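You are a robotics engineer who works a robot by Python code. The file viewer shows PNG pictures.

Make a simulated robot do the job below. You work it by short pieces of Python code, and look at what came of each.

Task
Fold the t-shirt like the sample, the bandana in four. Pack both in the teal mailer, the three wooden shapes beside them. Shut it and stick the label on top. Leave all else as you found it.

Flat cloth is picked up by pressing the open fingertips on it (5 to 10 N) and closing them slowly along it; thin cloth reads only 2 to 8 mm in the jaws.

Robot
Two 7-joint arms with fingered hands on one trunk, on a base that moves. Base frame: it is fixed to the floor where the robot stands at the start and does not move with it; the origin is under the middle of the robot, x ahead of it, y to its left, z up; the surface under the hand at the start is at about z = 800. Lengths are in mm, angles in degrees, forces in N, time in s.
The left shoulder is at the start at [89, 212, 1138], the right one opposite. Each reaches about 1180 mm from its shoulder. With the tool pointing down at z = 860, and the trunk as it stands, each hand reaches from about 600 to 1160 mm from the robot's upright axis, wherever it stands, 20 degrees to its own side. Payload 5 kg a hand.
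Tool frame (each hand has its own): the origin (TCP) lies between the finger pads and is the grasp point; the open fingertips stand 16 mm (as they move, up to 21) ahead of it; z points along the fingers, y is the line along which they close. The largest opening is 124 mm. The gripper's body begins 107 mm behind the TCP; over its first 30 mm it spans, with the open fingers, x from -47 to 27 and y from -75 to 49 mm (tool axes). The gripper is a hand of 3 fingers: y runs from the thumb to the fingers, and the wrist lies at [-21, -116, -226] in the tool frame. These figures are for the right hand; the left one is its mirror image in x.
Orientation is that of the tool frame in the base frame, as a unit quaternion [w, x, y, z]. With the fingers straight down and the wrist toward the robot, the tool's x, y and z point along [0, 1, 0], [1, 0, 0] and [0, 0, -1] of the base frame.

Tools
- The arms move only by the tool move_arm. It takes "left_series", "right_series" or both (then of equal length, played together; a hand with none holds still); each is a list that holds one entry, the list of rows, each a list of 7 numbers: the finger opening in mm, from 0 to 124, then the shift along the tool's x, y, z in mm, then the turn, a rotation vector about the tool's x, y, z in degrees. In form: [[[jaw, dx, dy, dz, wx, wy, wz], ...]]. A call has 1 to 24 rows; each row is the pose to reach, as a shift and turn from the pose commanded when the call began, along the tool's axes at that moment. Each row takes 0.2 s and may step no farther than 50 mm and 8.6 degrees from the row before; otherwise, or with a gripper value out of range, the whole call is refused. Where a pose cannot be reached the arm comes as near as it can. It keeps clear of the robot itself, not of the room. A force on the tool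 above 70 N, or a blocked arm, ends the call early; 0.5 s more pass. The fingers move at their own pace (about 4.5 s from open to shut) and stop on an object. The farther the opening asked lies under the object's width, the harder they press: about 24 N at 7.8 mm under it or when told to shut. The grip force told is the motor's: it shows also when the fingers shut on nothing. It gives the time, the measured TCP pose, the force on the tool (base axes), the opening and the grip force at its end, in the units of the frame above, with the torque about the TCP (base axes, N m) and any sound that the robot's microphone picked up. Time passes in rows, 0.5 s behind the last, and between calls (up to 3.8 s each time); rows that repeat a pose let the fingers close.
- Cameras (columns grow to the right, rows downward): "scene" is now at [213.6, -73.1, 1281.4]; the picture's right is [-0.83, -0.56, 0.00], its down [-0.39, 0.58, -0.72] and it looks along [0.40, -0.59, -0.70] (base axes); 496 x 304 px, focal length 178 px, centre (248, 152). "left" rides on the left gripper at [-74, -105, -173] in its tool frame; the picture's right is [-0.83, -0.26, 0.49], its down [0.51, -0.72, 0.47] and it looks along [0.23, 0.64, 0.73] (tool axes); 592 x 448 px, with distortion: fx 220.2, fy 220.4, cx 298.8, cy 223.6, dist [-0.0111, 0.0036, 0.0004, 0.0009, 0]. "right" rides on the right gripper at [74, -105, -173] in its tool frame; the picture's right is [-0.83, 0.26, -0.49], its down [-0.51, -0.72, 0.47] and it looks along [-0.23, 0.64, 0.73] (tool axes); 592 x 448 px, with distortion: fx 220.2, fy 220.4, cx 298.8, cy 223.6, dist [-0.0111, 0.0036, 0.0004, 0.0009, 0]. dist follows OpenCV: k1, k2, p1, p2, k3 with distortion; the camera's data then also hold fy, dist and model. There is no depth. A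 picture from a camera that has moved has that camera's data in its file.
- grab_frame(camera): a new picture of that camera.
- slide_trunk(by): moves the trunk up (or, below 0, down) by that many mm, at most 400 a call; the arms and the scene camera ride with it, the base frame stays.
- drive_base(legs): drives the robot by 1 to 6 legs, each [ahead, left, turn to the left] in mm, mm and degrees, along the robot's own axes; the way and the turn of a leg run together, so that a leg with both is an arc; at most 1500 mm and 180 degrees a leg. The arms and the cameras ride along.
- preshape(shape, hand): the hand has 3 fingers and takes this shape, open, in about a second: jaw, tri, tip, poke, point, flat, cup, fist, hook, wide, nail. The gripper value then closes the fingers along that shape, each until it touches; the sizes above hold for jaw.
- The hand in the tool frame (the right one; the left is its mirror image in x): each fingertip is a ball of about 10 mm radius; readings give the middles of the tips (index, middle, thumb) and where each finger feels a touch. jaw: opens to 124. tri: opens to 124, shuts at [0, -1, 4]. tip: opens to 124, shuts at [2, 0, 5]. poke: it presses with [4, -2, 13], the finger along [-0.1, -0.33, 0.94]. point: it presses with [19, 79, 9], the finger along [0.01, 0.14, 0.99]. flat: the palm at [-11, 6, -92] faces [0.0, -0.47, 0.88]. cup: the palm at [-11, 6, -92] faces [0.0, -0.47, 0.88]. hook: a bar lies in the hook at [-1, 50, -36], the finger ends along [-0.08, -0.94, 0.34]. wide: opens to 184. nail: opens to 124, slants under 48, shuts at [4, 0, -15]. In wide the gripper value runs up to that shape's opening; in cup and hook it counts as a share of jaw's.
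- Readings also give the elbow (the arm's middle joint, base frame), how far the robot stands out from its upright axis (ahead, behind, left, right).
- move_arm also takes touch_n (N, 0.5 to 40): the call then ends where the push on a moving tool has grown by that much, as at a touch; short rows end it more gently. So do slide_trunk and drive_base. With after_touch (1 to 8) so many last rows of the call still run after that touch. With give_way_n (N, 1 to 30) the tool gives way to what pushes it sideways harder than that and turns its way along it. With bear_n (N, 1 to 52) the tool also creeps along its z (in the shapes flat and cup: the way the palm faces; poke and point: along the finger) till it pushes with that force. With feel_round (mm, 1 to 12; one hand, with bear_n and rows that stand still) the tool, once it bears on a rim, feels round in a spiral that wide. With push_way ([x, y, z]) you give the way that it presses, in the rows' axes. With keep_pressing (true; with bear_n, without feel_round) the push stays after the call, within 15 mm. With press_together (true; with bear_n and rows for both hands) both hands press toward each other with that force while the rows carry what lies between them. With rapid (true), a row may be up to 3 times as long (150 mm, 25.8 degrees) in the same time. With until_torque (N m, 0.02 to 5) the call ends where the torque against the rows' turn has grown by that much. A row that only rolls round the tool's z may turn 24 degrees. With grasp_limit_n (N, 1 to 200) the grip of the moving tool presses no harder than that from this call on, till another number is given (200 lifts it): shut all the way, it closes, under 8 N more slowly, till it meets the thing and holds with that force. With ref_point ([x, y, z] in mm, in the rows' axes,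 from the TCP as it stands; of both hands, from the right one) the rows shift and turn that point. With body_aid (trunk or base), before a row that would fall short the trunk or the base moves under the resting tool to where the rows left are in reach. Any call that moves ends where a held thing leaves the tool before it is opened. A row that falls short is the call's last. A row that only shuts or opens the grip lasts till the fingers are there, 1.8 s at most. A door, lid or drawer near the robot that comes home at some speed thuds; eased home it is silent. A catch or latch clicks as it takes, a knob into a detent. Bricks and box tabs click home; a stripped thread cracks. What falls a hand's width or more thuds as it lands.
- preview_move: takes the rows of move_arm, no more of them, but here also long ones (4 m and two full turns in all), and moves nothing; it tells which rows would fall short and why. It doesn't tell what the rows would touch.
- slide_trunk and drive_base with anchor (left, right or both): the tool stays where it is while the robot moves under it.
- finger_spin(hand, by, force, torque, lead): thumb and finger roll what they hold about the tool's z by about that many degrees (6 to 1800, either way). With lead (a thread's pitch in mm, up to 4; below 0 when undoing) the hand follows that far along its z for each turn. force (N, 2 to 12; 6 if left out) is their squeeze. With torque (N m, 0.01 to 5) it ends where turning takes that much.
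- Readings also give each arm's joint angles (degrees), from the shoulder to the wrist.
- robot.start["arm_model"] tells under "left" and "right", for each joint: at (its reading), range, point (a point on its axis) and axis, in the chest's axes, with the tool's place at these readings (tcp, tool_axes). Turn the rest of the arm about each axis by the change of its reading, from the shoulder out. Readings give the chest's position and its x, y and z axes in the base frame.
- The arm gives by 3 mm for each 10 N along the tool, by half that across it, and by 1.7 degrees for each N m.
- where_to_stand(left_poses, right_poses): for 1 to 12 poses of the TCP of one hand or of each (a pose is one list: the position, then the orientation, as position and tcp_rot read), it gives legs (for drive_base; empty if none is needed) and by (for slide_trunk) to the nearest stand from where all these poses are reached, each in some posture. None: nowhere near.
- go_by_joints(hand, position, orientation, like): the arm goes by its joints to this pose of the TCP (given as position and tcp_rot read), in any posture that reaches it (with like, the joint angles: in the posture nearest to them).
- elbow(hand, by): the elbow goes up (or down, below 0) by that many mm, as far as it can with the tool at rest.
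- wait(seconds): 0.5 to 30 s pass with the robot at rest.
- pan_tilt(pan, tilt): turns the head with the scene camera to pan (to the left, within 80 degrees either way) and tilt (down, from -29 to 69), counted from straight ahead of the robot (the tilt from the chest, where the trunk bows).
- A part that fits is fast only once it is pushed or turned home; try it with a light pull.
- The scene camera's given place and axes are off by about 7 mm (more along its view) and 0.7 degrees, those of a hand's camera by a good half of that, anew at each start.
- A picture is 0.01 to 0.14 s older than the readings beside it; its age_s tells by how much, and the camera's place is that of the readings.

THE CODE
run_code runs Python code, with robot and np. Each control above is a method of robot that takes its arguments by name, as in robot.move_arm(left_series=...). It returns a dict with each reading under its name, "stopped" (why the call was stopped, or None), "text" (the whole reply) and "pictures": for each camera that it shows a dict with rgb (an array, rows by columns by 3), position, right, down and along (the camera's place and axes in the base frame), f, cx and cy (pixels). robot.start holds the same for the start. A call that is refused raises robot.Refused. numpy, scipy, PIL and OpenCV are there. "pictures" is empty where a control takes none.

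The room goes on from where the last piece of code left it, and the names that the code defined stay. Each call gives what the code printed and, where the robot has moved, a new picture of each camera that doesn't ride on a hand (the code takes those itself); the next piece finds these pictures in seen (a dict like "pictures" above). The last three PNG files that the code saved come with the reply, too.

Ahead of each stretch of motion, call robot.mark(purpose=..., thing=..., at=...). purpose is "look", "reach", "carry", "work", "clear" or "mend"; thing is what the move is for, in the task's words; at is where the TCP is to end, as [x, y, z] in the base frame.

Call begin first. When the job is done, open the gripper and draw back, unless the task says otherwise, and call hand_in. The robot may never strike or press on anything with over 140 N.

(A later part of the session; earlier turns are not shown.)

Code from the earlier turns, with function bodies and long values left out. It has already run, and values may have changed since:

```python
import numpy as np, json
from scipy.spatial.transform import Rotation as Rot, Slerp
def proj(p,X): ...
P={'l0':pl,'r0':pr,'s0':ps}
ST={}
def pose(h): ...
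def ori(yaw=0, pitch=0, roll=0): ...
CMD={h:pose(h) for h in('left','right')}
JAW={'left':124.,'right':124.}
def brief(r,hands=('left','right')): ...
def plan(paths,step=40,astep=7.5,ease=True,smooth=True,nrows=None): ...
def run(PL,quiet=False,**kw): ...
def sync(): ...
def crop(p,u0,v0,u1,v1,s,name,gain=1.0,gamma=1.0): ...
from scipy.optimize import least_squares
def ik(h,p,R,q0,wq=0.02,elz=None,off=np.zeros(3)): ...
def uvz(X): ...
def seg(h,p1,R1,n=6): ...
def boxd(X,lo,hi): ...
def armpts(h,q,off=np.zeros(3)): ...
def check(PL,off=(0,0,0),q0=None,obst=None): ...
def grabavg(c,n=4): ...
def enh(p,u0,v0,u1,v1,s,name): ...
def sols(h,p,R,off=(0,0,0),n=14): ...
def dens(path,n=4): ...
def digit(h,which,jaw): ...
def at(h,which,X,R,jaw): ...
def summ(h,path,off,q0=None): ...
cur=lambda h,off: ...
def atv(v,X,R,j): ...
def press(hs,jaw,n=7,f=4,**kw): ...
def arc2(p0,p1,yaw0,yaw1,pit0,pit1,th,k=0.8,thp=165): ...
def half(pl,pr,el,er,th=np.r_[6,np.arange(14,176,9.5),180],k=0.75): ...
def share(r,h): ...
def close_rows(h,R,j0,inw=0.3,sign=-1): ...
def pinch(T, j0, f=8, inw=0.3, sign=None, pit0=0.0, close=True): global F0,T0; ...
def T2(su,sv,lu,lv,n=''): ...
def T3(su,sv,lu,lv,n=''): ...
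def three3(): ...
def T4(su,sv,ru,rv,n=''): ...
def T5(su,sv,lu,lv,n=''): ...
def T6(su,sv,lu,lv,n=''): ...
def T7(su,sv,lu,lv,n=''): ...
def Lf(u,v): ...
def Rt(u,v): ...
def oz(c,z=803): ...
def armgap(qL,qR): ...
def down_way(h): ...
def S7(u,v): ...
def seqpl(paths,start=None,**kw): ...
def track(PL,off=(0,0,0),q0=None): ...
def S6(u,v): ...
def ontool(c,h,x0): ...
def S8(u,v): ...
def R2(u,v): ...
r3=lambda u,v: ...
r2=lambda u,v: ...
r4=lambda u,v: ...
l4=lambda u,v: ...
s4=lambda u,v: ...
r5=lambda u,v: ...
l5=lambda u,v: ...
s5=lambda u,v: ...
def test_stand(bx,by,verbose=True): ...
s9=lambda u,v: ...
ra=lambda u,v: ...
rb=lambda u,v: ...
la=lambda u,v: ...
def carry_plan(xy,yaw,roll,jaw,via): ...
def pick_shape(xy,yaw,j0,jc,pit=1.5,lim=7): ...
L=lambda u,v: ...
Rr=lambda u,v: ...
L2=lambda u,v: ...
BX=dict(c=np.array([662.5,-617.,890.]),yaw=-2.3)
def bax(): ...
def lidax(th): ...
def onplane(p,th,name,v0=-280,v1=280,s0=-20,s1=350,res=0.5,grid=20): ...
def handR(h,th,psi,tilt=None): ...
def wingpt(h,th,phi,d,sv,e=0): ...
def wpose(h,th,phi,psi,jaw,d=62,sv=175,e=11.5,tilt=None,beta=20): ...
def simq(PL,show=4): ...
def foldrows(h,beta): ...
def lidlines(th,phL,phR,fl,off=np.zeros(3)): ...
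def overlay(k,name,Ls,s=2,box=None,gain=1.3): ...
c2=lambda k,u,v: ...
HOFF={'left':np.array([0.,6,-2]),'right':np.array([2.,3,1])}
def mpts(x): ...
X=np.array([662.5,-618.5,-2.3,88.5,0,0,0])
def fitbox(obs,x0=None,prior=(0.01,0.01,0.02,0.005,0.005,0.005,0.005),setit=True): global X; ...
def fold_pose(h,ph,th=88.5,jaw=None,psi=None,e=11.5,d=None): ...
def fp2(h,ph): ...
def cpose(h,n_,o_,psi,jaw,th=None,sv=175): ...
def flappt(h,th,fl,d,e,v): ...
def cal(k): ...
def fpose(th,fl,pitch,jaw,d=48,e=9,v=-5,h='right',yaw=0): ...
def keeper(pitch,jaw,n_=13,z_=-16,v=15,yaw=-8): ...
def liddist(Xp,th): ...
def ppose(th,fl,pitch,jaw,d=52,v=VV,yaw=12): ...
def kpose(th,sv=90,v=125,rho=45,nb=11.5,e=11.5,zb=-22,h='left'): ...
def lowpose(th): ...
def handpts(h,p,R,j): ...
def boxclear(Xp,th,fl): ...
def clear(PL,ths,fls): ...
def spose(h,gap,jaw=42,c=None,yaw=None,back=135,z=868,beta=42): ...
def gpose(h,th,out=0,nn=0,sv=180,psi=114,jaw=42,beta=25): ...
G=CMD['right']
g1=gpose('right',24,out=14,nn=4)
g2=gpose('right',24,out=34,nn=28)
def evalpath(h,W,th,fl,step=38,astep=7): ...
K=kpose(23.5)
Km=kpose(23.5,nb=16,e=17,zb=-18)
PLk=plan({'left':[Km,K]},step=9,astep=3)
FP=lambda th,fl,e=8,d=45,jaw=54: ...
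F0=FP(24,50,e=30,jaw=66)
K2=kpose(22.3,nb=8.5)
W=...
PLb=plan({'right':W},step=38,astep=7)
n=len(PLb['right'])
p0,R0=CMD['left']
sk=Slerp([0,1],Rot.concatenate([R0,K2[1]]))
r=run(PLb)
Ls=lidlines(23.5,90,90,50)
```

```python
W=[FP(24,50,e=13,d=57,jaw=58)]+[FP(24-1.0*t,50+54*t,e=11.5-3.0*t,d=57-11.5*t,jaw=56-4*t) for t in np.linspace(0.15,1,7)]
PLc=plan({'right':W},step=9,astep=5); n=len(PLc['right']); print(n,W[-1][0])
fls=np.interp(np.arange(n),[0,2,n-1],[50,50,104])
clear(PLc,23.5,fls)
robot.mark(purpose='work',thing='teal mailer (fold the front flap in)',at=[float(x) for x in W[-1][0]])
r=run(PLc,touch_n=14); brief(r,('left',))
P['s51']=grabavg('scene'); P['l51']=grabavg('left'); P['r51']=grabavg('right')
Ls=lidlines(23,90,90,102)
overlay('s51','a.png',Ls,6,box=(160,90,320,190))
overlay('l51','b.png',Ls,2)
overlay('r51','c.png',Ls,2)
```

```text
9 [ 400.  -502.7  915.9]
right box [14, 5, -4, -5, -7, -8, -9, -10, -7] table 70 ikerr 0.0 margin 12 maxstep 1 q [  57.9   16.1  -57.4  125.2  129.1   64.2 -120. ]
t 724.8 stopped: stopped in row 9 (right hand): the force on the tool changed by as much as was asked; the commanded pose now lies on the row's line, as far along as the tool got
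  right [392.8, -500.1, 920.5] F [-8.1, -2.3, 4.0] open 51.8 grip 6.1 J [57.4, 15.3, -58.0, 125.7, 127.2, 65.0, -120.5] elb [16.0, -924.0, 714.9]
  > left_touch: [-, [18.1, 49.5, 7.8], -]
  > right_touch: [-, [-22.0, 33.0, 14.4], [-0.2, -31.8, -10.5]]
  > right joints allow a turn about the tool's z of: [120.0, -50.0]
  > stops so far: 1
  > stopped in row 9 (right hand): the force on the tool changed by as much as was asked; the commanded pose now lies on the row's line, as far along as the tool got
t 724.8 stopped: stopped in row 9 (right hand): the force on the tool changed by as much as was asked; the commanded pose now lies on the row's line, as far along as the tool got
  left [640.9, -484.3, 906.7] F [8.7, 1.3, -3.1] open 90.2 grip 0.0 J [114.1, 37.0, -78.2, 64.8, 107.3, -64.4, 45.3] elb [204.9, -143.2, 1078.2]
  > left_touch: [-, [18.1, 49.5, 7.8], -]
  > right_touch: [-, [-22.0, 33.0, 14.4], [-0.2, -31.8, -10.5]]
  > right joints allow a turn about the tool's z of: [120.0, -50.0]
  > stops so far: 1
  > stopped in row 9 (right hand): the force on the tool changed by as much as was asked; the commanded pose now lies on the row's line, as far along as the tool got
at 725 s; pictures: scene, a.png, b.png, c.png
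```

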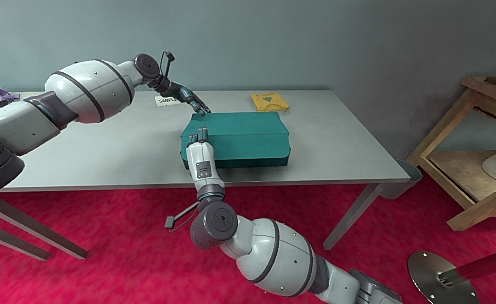

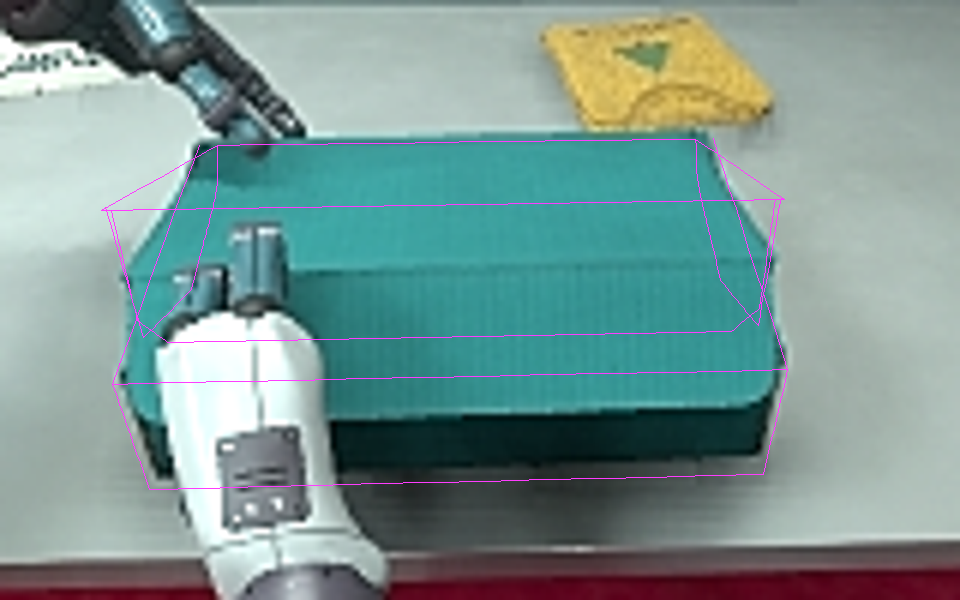

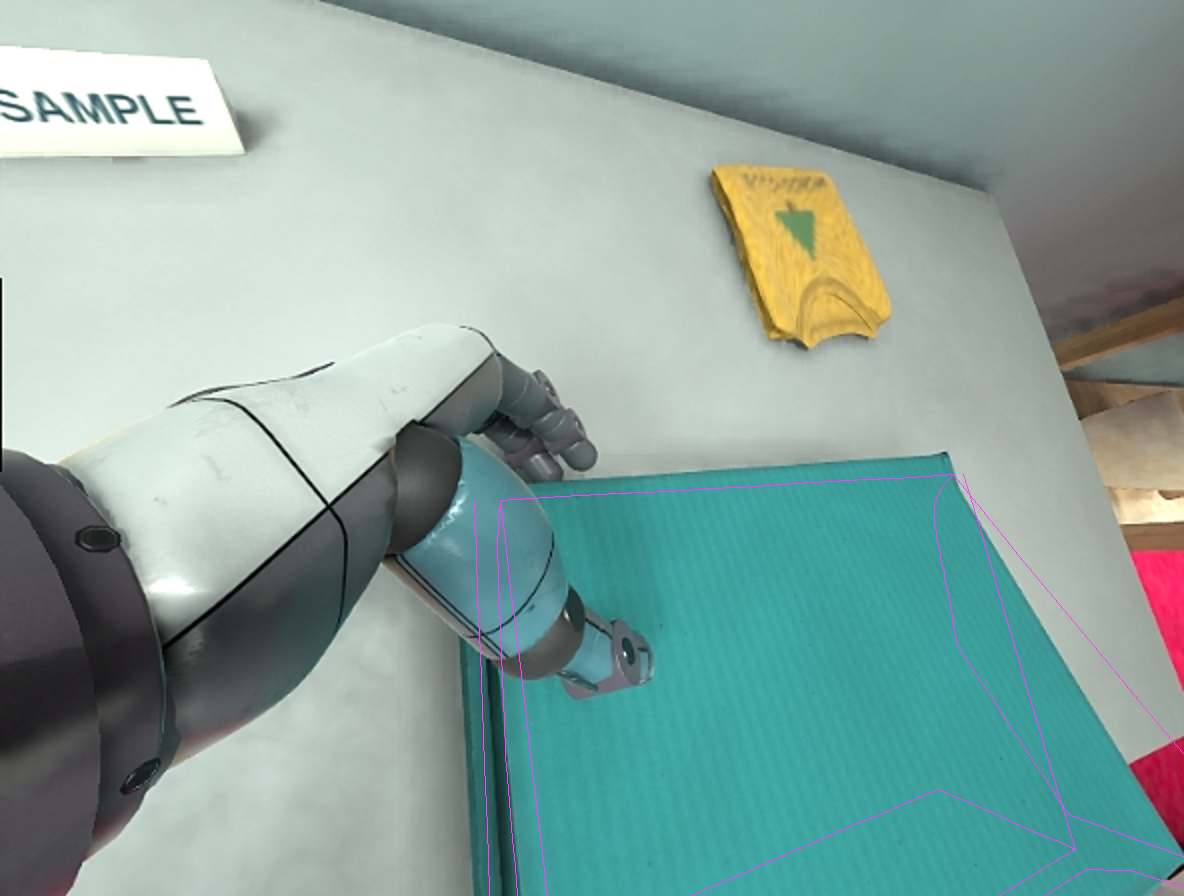

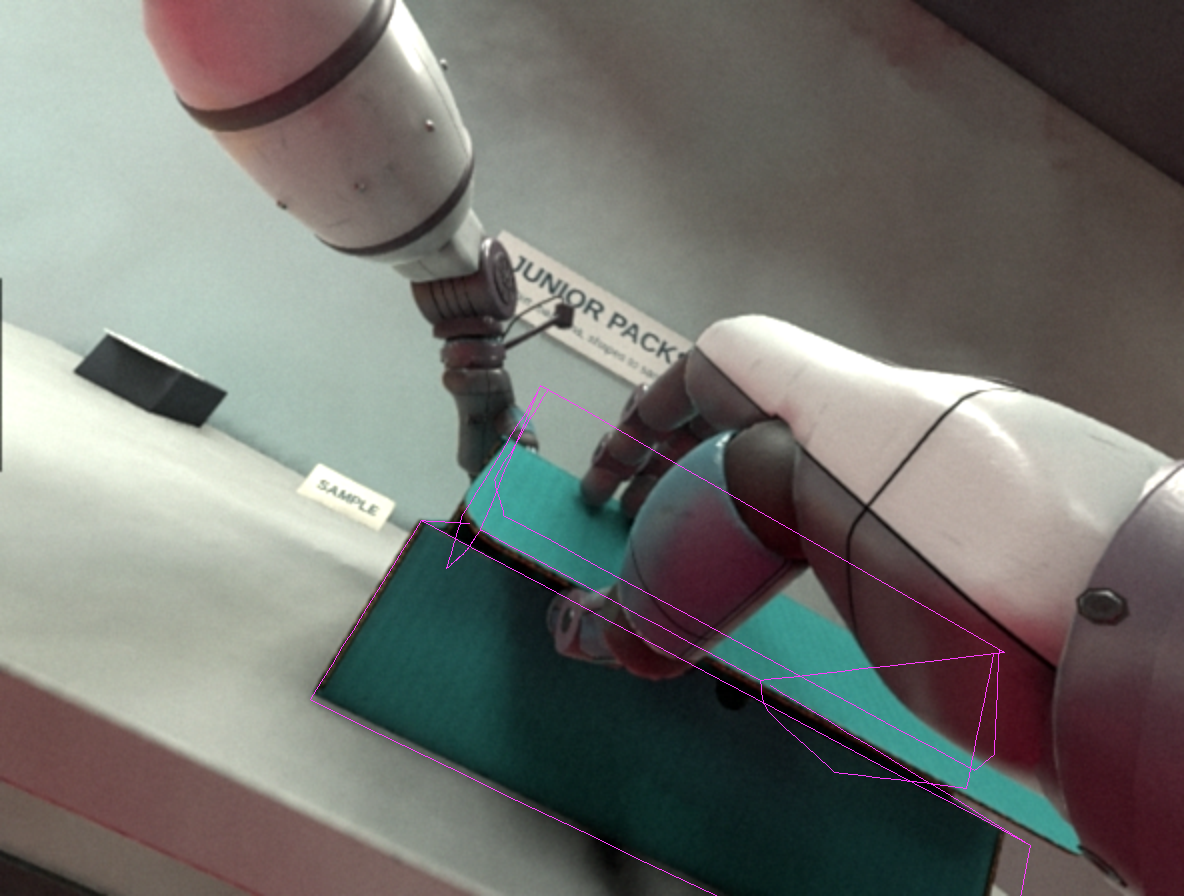

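```python
print(X)
print([ln for ln in r['text'].split('\n') if 'tip' in ln])
crop(cal('r51'),140,190,400,370,5,'a.png',gain=1.5,gamma=0.8)
crop(cal('s51'),170,100,305,180,9,'b.png',gain=1.2)
```

```text
[ 627.1 -790.9   -9.2   57.6   80.2   82.9   70. ]
['left_fingertips: [[-7.8, 53.3, 4.1], [16.2, 56.9, 5.4], [0.2, -55.3, 4.1]]', 'right_fingertips: [[8.2, 30.3, 4.1], [-16.2, 35.7, 4.4], [-0.1, -36.9, 2.6]]']
at 725 s; pictures: a.png, b.png
```

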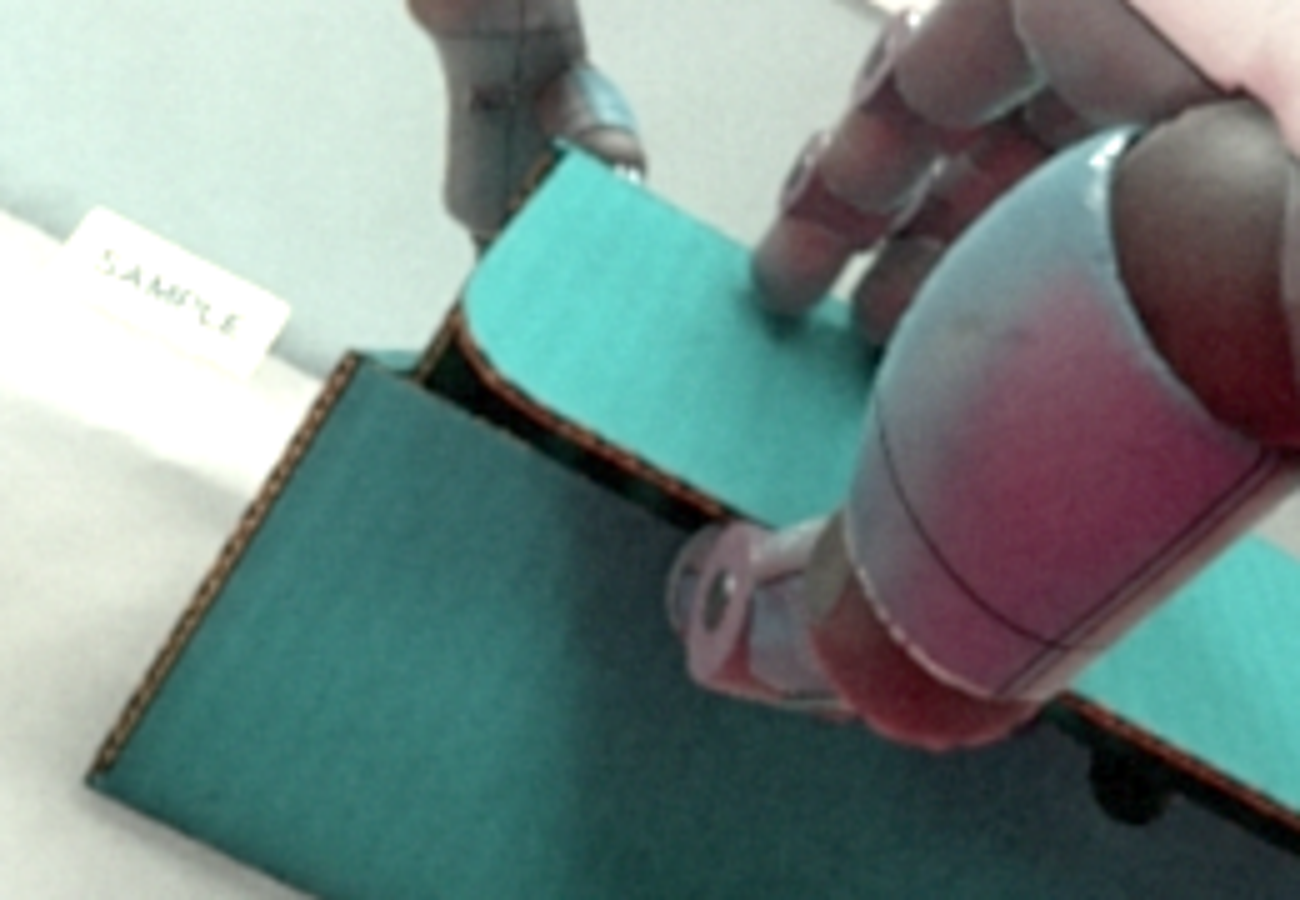

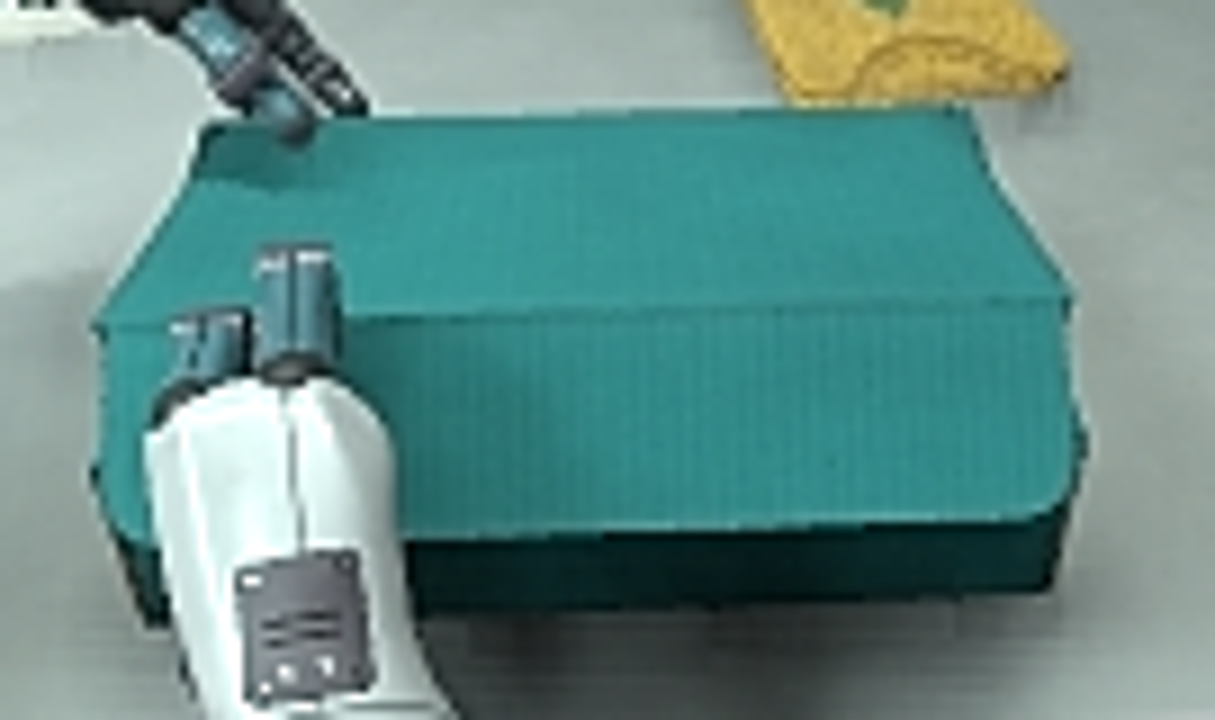

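```python
obs=[('r51',(140,190,5),{'FL':(352,355),'FLb':(90,778),'lidL':(558,146),'fL':(472,345)}),
     ('s51',(170,100,9),{'lidL':(93,325),'lidR':(1075,297),'FL':(90,470),'FR':(1087,440),'FLb':(148,625),'FRb':(1050,590),'BL':(203,127),'BR':(968,107),'fL':(115,528),'fR':(1058,502)}),
     ('l51',(0,0,2),{'BR':(947,453),'lidR':(1183,856)})]
fitbox(obs,[670,-620,-2,11,90,90,56])
Ls=lidlines(X[3],90,90,X[6])
overlay('r51','c.png',Ls,2); overlay('l51','b.png',Ls,2)
```

```text
cx cy yaw th phL phR flap [ 674.1 -616.    -0.6   13.6   90.    90.    53.2] res [1.7 1.1 2.1 2.5 1.  0.6 0.3 0.4 0.7 0.3 0.6 0.6 0.9 1.1 1.2 1.6]
at 725 s; pictures: c.png, b.png
```

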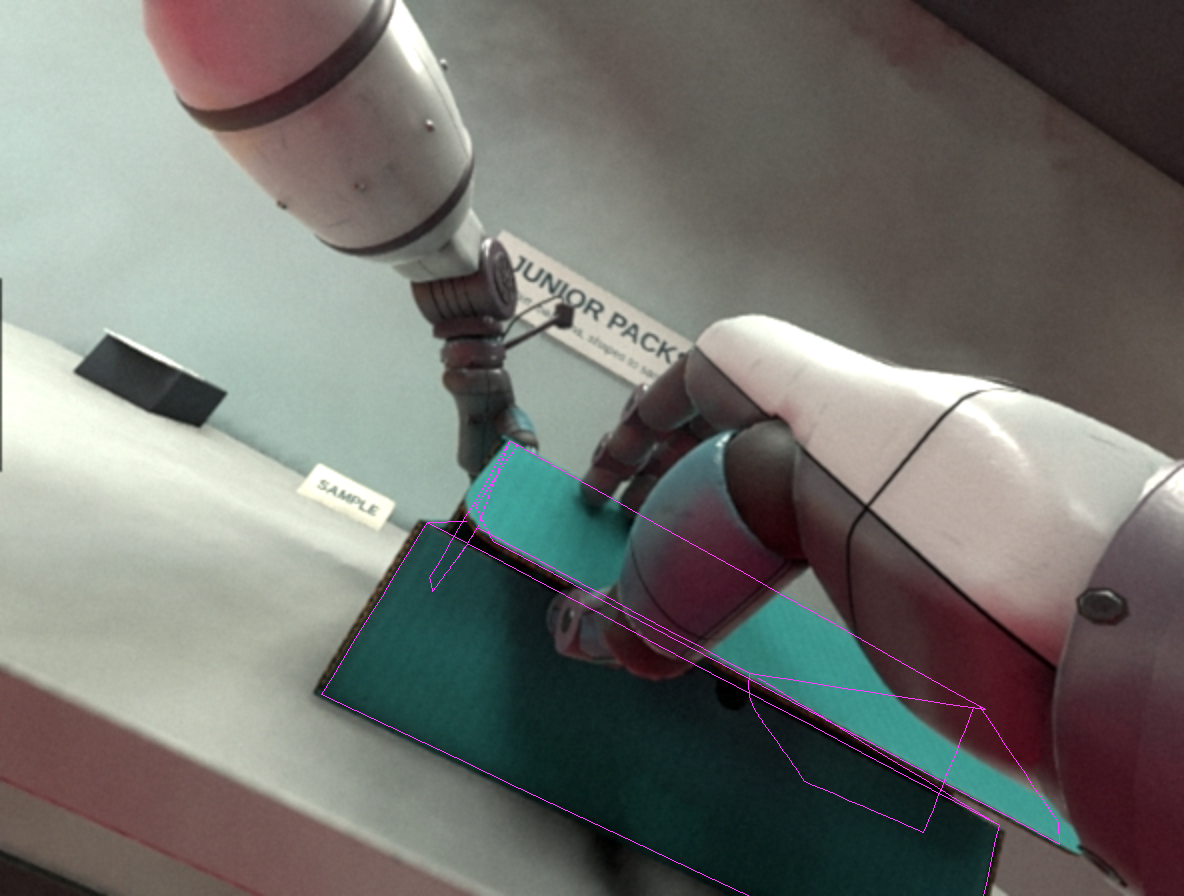

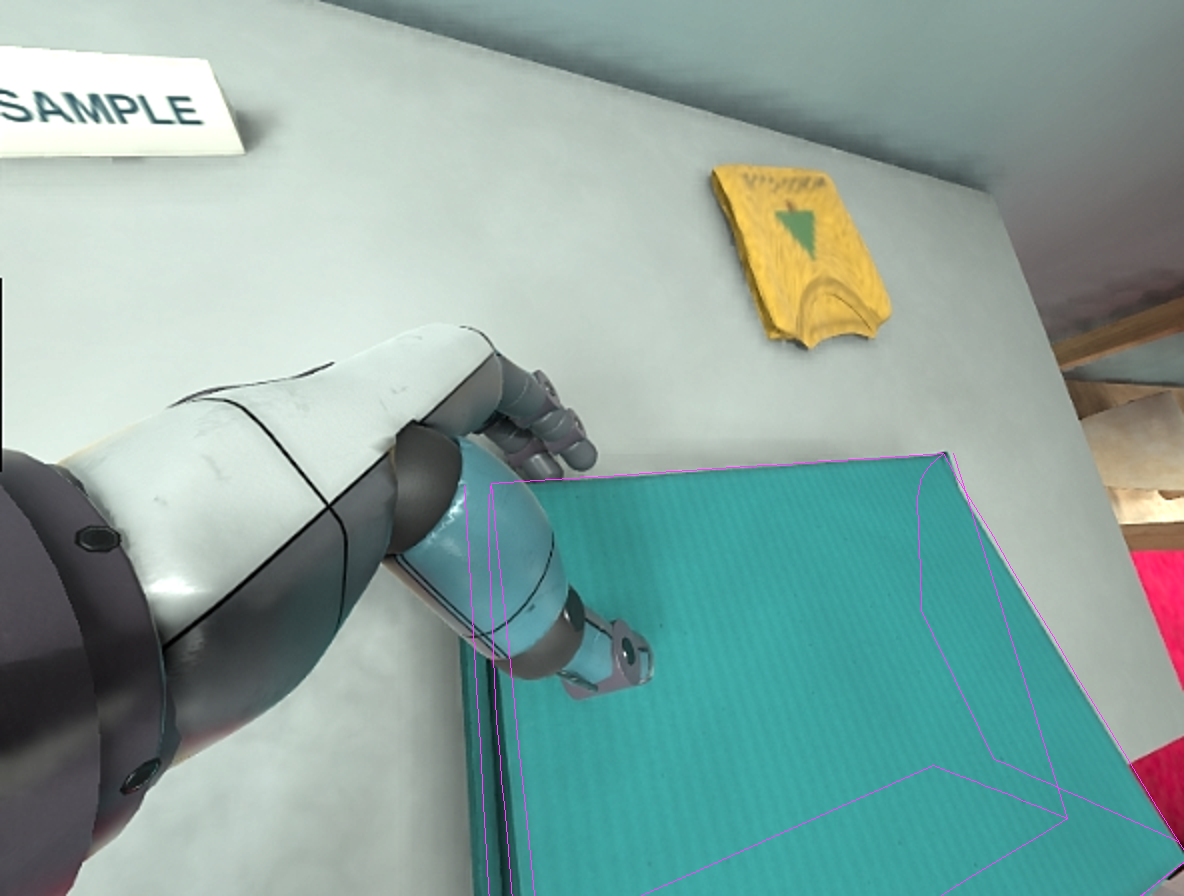

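```python
KB={'c':np.array([661.,-620,890]),'yaw':-2.0}
def withbox(B,f,*a,**k):
    sv=dict(BX); BX.update(B)
    try: return f(*a,**k)
    finally: BX.update(sv)
JE=50
TI=np.array([8.3,JE/2+9.3,4.3]); TM=np.array([-16.0,JE/2+9.8,4.8])
def rE(x,pitch=64): return ori(BX['yaw']+x[0],pitch,0)*Rot.from_euler('z',x[1],degrees=True)
def resE(x):
    f,l,u=bax(); d=rE(x).apply(TI-TM); return [d@f-2.6,d@u-9.7]
xE=least_squares(resE,[5,25]).x; print(xE, rE(xE).as_matrix())
def epose(th,fl,gap=0,up=0,ax=15,v=105):
    f,l,u=bax(); R=rE(xE); a=np.radians(ax); A=np.cos(a)*f-np.sin(a)*u
    T=flappt('right',th,fl,79,0,v)
    return (T-(10+gap)*A+up*u-R.apply((TI+TM)/2),R,JE)
B2={'c':np.array([668.,-618,890]),'yaw':-1.2}
E0=withbox(B2,epose,25,50,gap=14)
print(E0[0],pose('right')[0])
q=np.array(ST['right_joint angles'])
for th,fl,g in((25,50,14),(24,75,0),(24,104,0),(16,104,0)):
    p,R,j=withbox(B2,epose,th,fl,gap=g,up=0 if th>20 else 22); q,e1,e2=ik('right',p,R,q); print(p,q,round(e1,1))
    H_,rh=handpts('right',p,R,j); print('   ',(withbox(B2,boxclear,H_,th,fl)-rh[:,None]).min(1), (boxd(H_,[335,-1240,0],[1140,460,800])-rh).min())
```

```text
[ 4.1 26.9] [[ 0.1  0.4  0.9]
 [ 0.9 -0.4  0.1]
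 [ 0.4  0.8 -0.4]]
[ 333.1 -485.1  945.3] [ 392.8 -500.1  920.5]
[ 333.1 -485.1  945.3] [  49.8    0.7  -60.4  124.4  106.2   81.4 -105.6] 0.0
    [ 60.4  12.1  12.5  75.5  95.1 119.   51.7  49.9 101.7  99.4 128.3 213.5] 106.52528337833516
[ 366.7 -485.8  909.7] [ 50.3   2.4 -58.8 119.4 107.2  79.  -99.8] 0.0
    [ 51.8  -1.9  -1.3  66.3  82.5 105.   37.9  35.3  87.6  84.9 113.6 199.4] 68.03388097258411
[ 402.7 -486.6  893.3] [ 52.    2.8 -56.8 115.1 108.9  76.8 -96.4] 0.0
    [ 15.8  -4.4  -2.4  35.4  63.7  92.2  31.1  32.7  77.6  79.4 105.1 185.4] 51.559722281099994
[ 401.7 -486.5  881.4] [ 51.4   3.3 -57.2 114.3 108.2  76.6 -94.9] 0.0
    [ 16.8  -4.7  -2.4  36.4  64.6  92.8  27.9  30.9  71.3  74.7 103.9 185.2] 39.632837619855536
at 725 s; pictures: none, as the robot has not moved
```

```python
sync(); JAW['right']=52
pR,RR=pose('right'); sE=Slerp([0,1],Rot.concatenate([RR,E0[1]]))
W=[(pR+[-6,0,5],RR,54),(np.array([387,-499,955.]),sE(0.1),54),(np.array([364,-494,964.]),sE(0.5),52),(np.array([338,-488,958.]),sE(0.9),JE),E0]
PLd=plan({'right':W},step=16,astep=5); n=len(PLd['right'])
K3=withbox(KB,kpose,25.5,nb=8.5); print(K3[0],K3[2],K2[0],JAW['left'],n)
p0,R0=K2[0],K2[1]; sk=Slerp([0,1],Rot.concatenate([R0,K3[1]]))
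# the left's commanded pose is still K2 unless the stop moved it
print('left measured',pose('left')[0])
withbox(B2,clear,PLd,np.minimum(25,np.interp([p[2] for p,_,_ in PLd['right']],[920,956],[13.6,24])+np.where(np.arange(n)>4,9,0)),50)
```

```text
[ 636.5 -486.4  907.8] 89.9391543666988 [ 634.9 -486.4  905.9] 88.7725248997849 9
left measured [ 640.9 -484.3  906.7]
right box [-1, -2, -3, 4, 11, 10, 11, 11, 12] table 79 ikerr 0.0 margin 16 maxstep 4 q [  49.3    0.4  -60.1  124.4  106.    80.9 -105.8]
at 725 s; pictures: none, as the robot has not moved
```

```python
CMD['left']=(K2[0],K2[1]); CMD['right']=(pR,withbox(KB,FP,24,50)[1])
PLd['left']=[(p0+(K3[0]-p0)*min(1,(i+1)/4),sk(min(1,(i+1)/4)),JAW['left']) for i in range(n)]
robot.mark(purpose='mend',thing='teal mailer (front flap: take it by its edge)',at=[float(x) for x in E0[0]])
r=run(PLd)
P['s52']=grabavg('scene'); P['l52']=grabavg('left'); P['r52']=grabavg('right')
print([ln for ln in r['text'].split('\n') if 'tip' in ln])
Ls=withbox(B2,lidlines,25,90,90,50)
overlay('s52','a.png',Ls,9,box=(170,100,305,180))
overlay('l52','b.png',Ls,2)
overlay('r52','c.png',Ls,2)
```

```text
t 727.5 stopped: None
  right [335.0, -483.8, 943.6] F [0.0, -1.1, 1.9] open 50.7 grip 0.1 J [48.9, -0.1, -59.8, 123.8, 105.5, 80.7, -105.4] elb [-47.0, -796.2, 681.1]
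  left [640.1, -485.5, 909.2] F [-0.3, 0.1, -0.4] open 88.5 grip 0.0 J [114.7, 35.7, -78.3, 62.4, 108.4, -67.5, 46.0] elb [211.0, -152.8, 1082.0]
  > left joints allow a turn about the tool's z of: [80.0, -70.0]
  > right joints allow a turn about the tool's z of: [80.0, -80.0]
  > stops so far: 1
['left_fingertips: [[-7.8, 53.3, 4.1], [15.6, 53.1, 4.8], [0.2, -55.3, 4.1]]', 'right_fingertips: [[7.8, 33.9, 5.4], [-15.2, 35.2, 5.2], [-0.1, -36.9, 2.6]]']
at 727 s; pictures: scene, a.png, b.png, c.png
```

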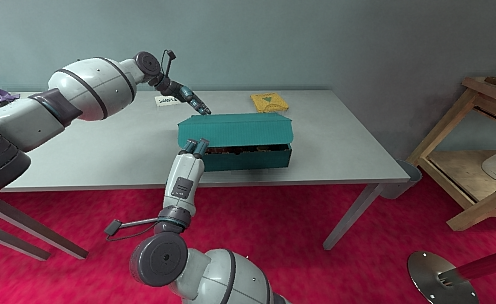

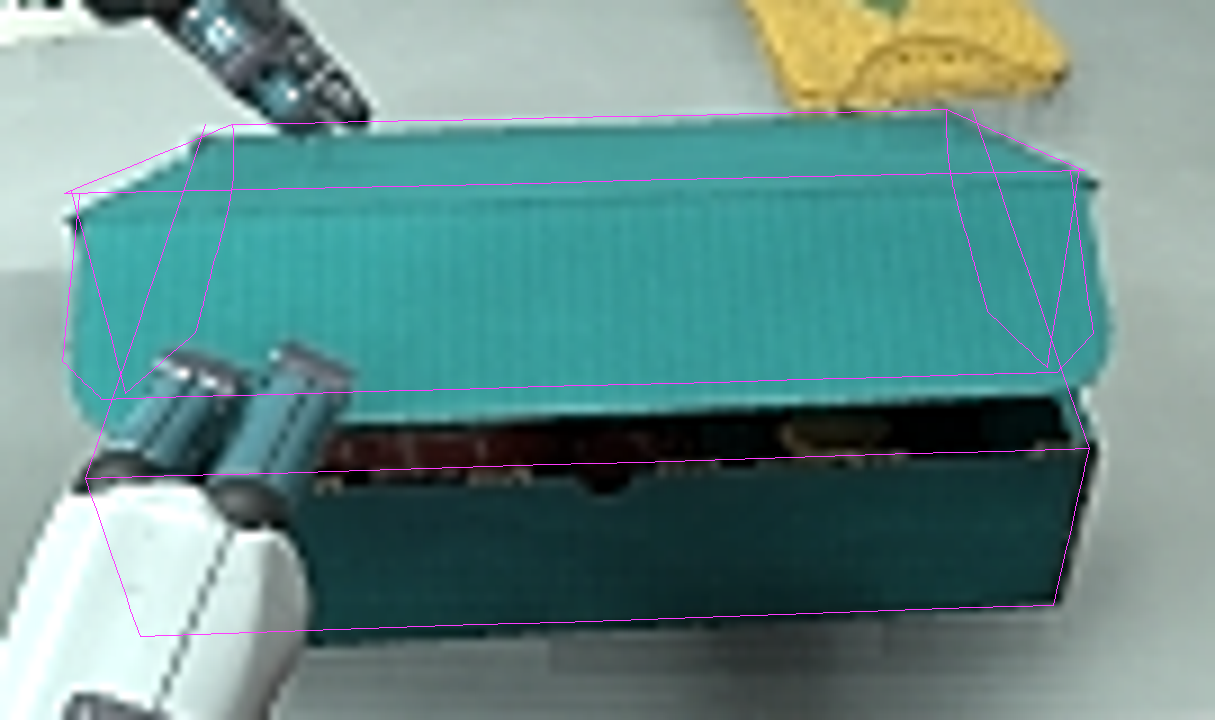

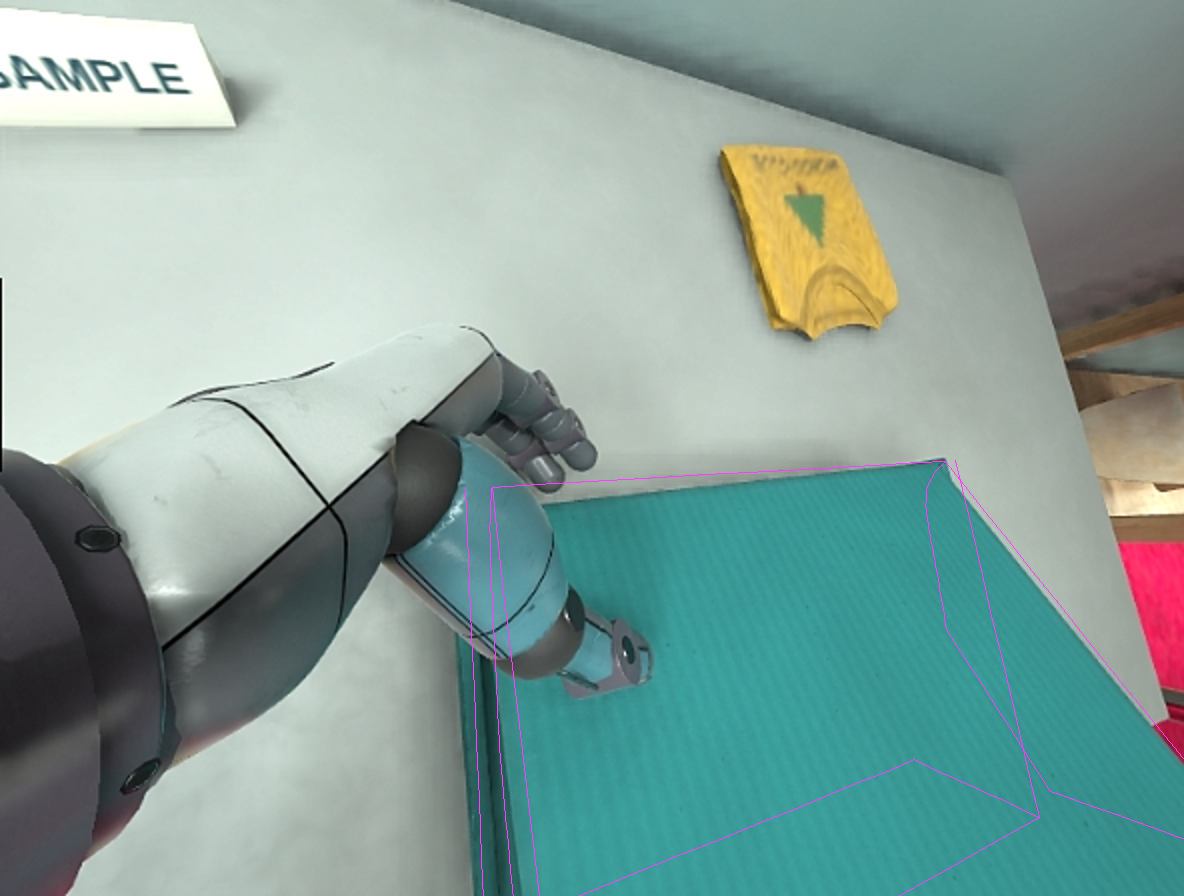

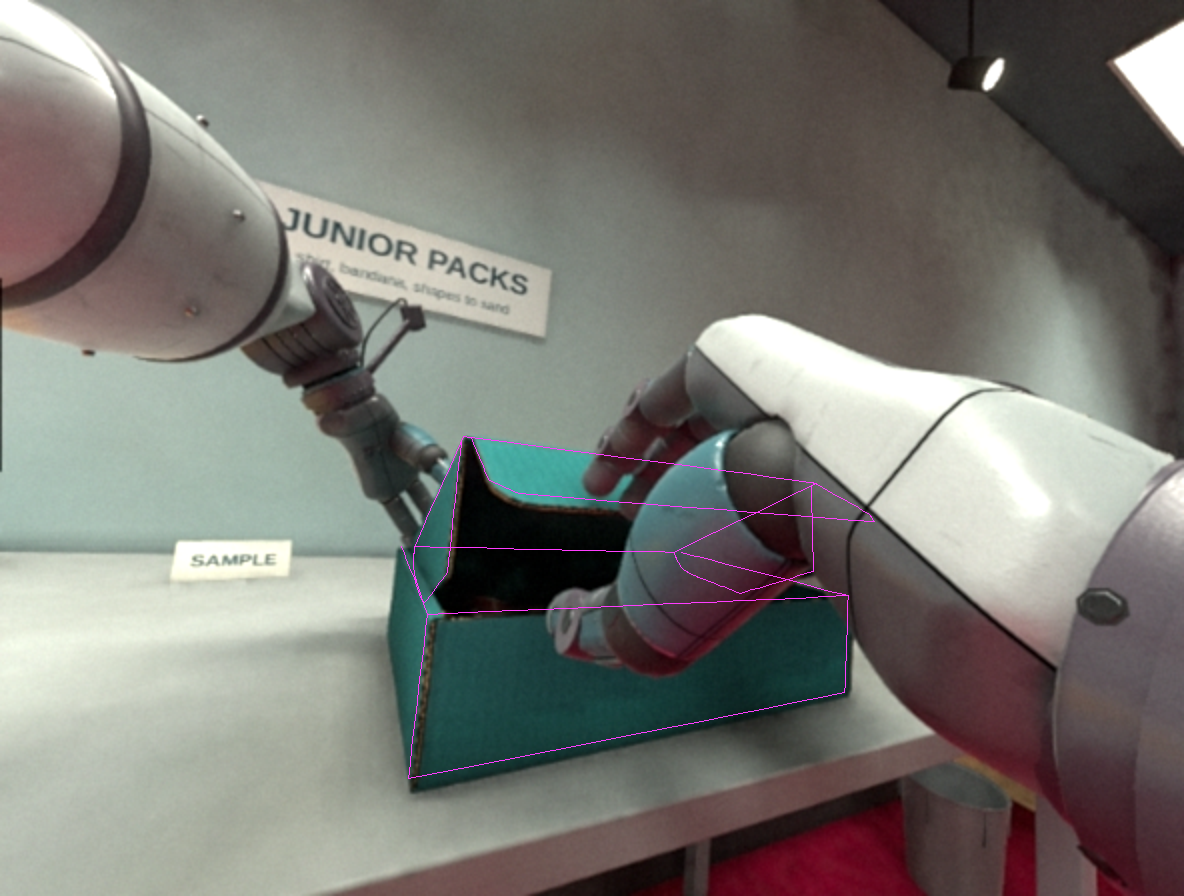

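```python
crop(cal('r52'),185,205,345,405,5,'a.png',gain=1.6,gamma=0.75)
crop(cal('s52'),170,100,305,180,9,'b.png',gain=1.2)
```

```text
at 727 s; pictures: a.png, b.png
```

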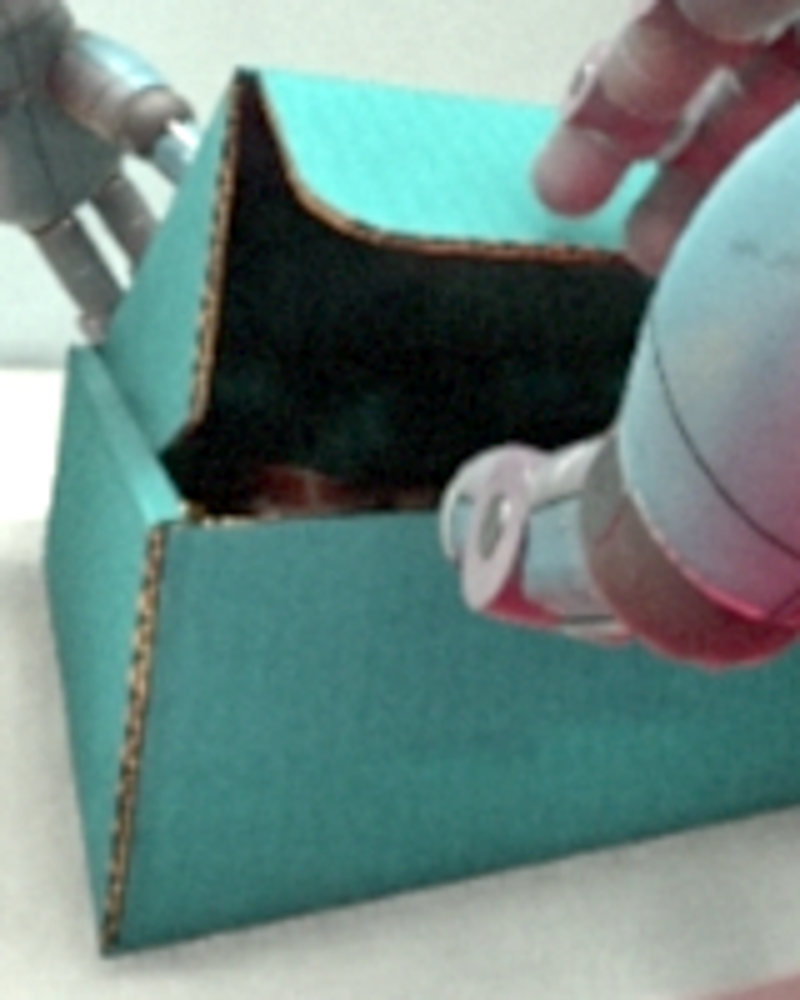

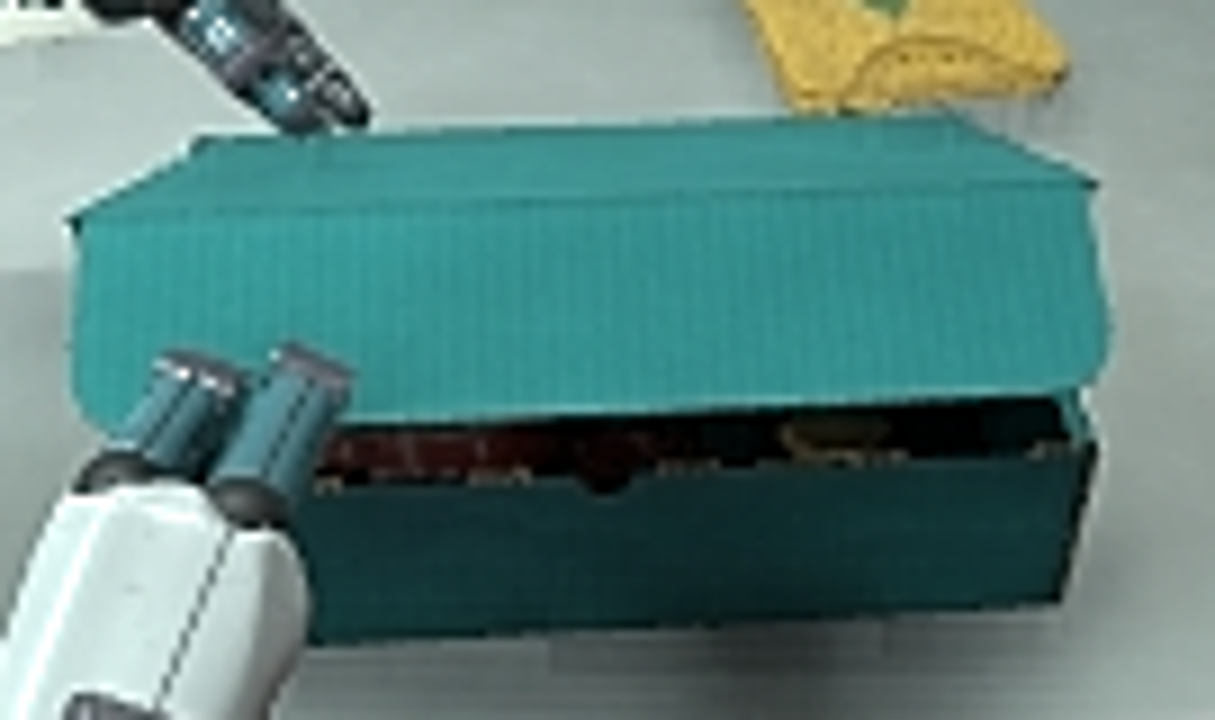

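```python
obs=[('r52',(185,205,5),{'FL':(155,524),'FLb':(105,953),'lidL':(240,70),'BL':(70,348),'fL':(325,218)}),
     ('r52',(0,0,2),{'FR':(849,598),'FRb':(849,694)}),
     ('s52',(170,100,9),{'lidL':(68,218),'lidR':(1099,183),'FR':(1098,445),'FRb':(1060,603),'BL':(195,142),'fL':(88,418),'fR':(1094,378)}),
     ('l52',(0,0,2),{'BR':(946,459)})]
fitbox(obs,[661,-620,-1,24,90,90,50])
f,l,u=bax()
# flap edge as a line along l: triangulate from the hand camera and the scene camera
def lineres(x):
    e=[]
    for k,(u0,v0,sc),pts,off in (('r52',(185,205,5),[(420,245),(520,251),(610,257)],HOFF['right']),('s52',(170,100,9),[(400,420),(700,408),(1000,395)],np.zeros(3))):
        p=cal(k); Lp=proj(p,np.array([BX['c']+off+x[0]*f+x[1]*u+v*l for v in np.linspace(-170,170,341)]))
        for a,b in pts:
            uv=np.array([(a+0.5)/sc-0.5+u0,(b+0.5)/sc-0.5+v0]); i=np.argmin(np.linalg.norm(Lp-uv,axis=1)); i=min(i,339); t=Lp[i+1]-Lp[i]; t/=np.linalg.norm(t); d=uv-Lp[i]; e.append(t[0]*d[1]-t[1]*d[0])
    return e
s_=least_squares(lineres,[-298,65]); print('edge rel hinge (f,u)',s_.x,s_.fun)
T=flappt('right',X[3],X[6],79,0,105)-BX['c']-HOFF['right']; print('model',T@f,T@u)
pR,RR=pose('right')
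for t in ST['right_fingertips'][:2]:
    w=pR+RR.apply(t)-BX['c']-HOFF['right']; print('tip',w@f,w@u,w@l, proj(cal('r52'),pR+RR.apply(t))[0], (proj(cal('r52'),pR+RR.apply(t))[0]-[185,205]+0.5)*5)
pL,RL=pose('left')
for t in ST['left_fingertips']:
    w=pL+RL.apply(t)-BX['c']-HOFF['left']; s,_,n_=lidax(X[3]); print('Ltip',w@f,w@u,w@l,'s,n',w@s,w@n_)
Ls=lidlines(X[3],90,90,X[6]); overlay('r52','c.png',Ls,5,box=(185,205,345,405)); overlay('l52','b.png',Ls,2)
```

```text
cx cy yaw th phL phR flap [ 661.2 -615.9    0.1   24.4   90.    90.    52.1] res [0.1 0.8 1.9 0.8 4.  1.  1.7 1.  0.6 1.1 0.9 0.5 0.1 0.3 2.9]
edge rel hinge (f,u) [-295.4   65.4] [-0.1  0.   0.   0.1 -0.  -0.1]
model -297.60926940364675 66.56801695609977
tip -307.8448753646451 80.52301255648126 122.24298244192744 [298.  241.7] [567.5 185.8]
tip -311.2194985654027 72.23342027998092 101.01506266295958 [315.9 251. ] [656.8 232.6]
Ltip 25.233429373712415 -5.5149254268931145 115.09235851071018 s,n -25.257540525261664 5.40342549102786
Ltip 16.183162417153714 -19.691255031320907 131.37776139064053 s,n -22.873059484614778 -11.245595597467094
Ltip -68.94505339927973 48.61830705490513 122.70593346921767 s,n 82.87265733588654 15.78869327092345
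at 727 s; pictures: c.png, b.png
```

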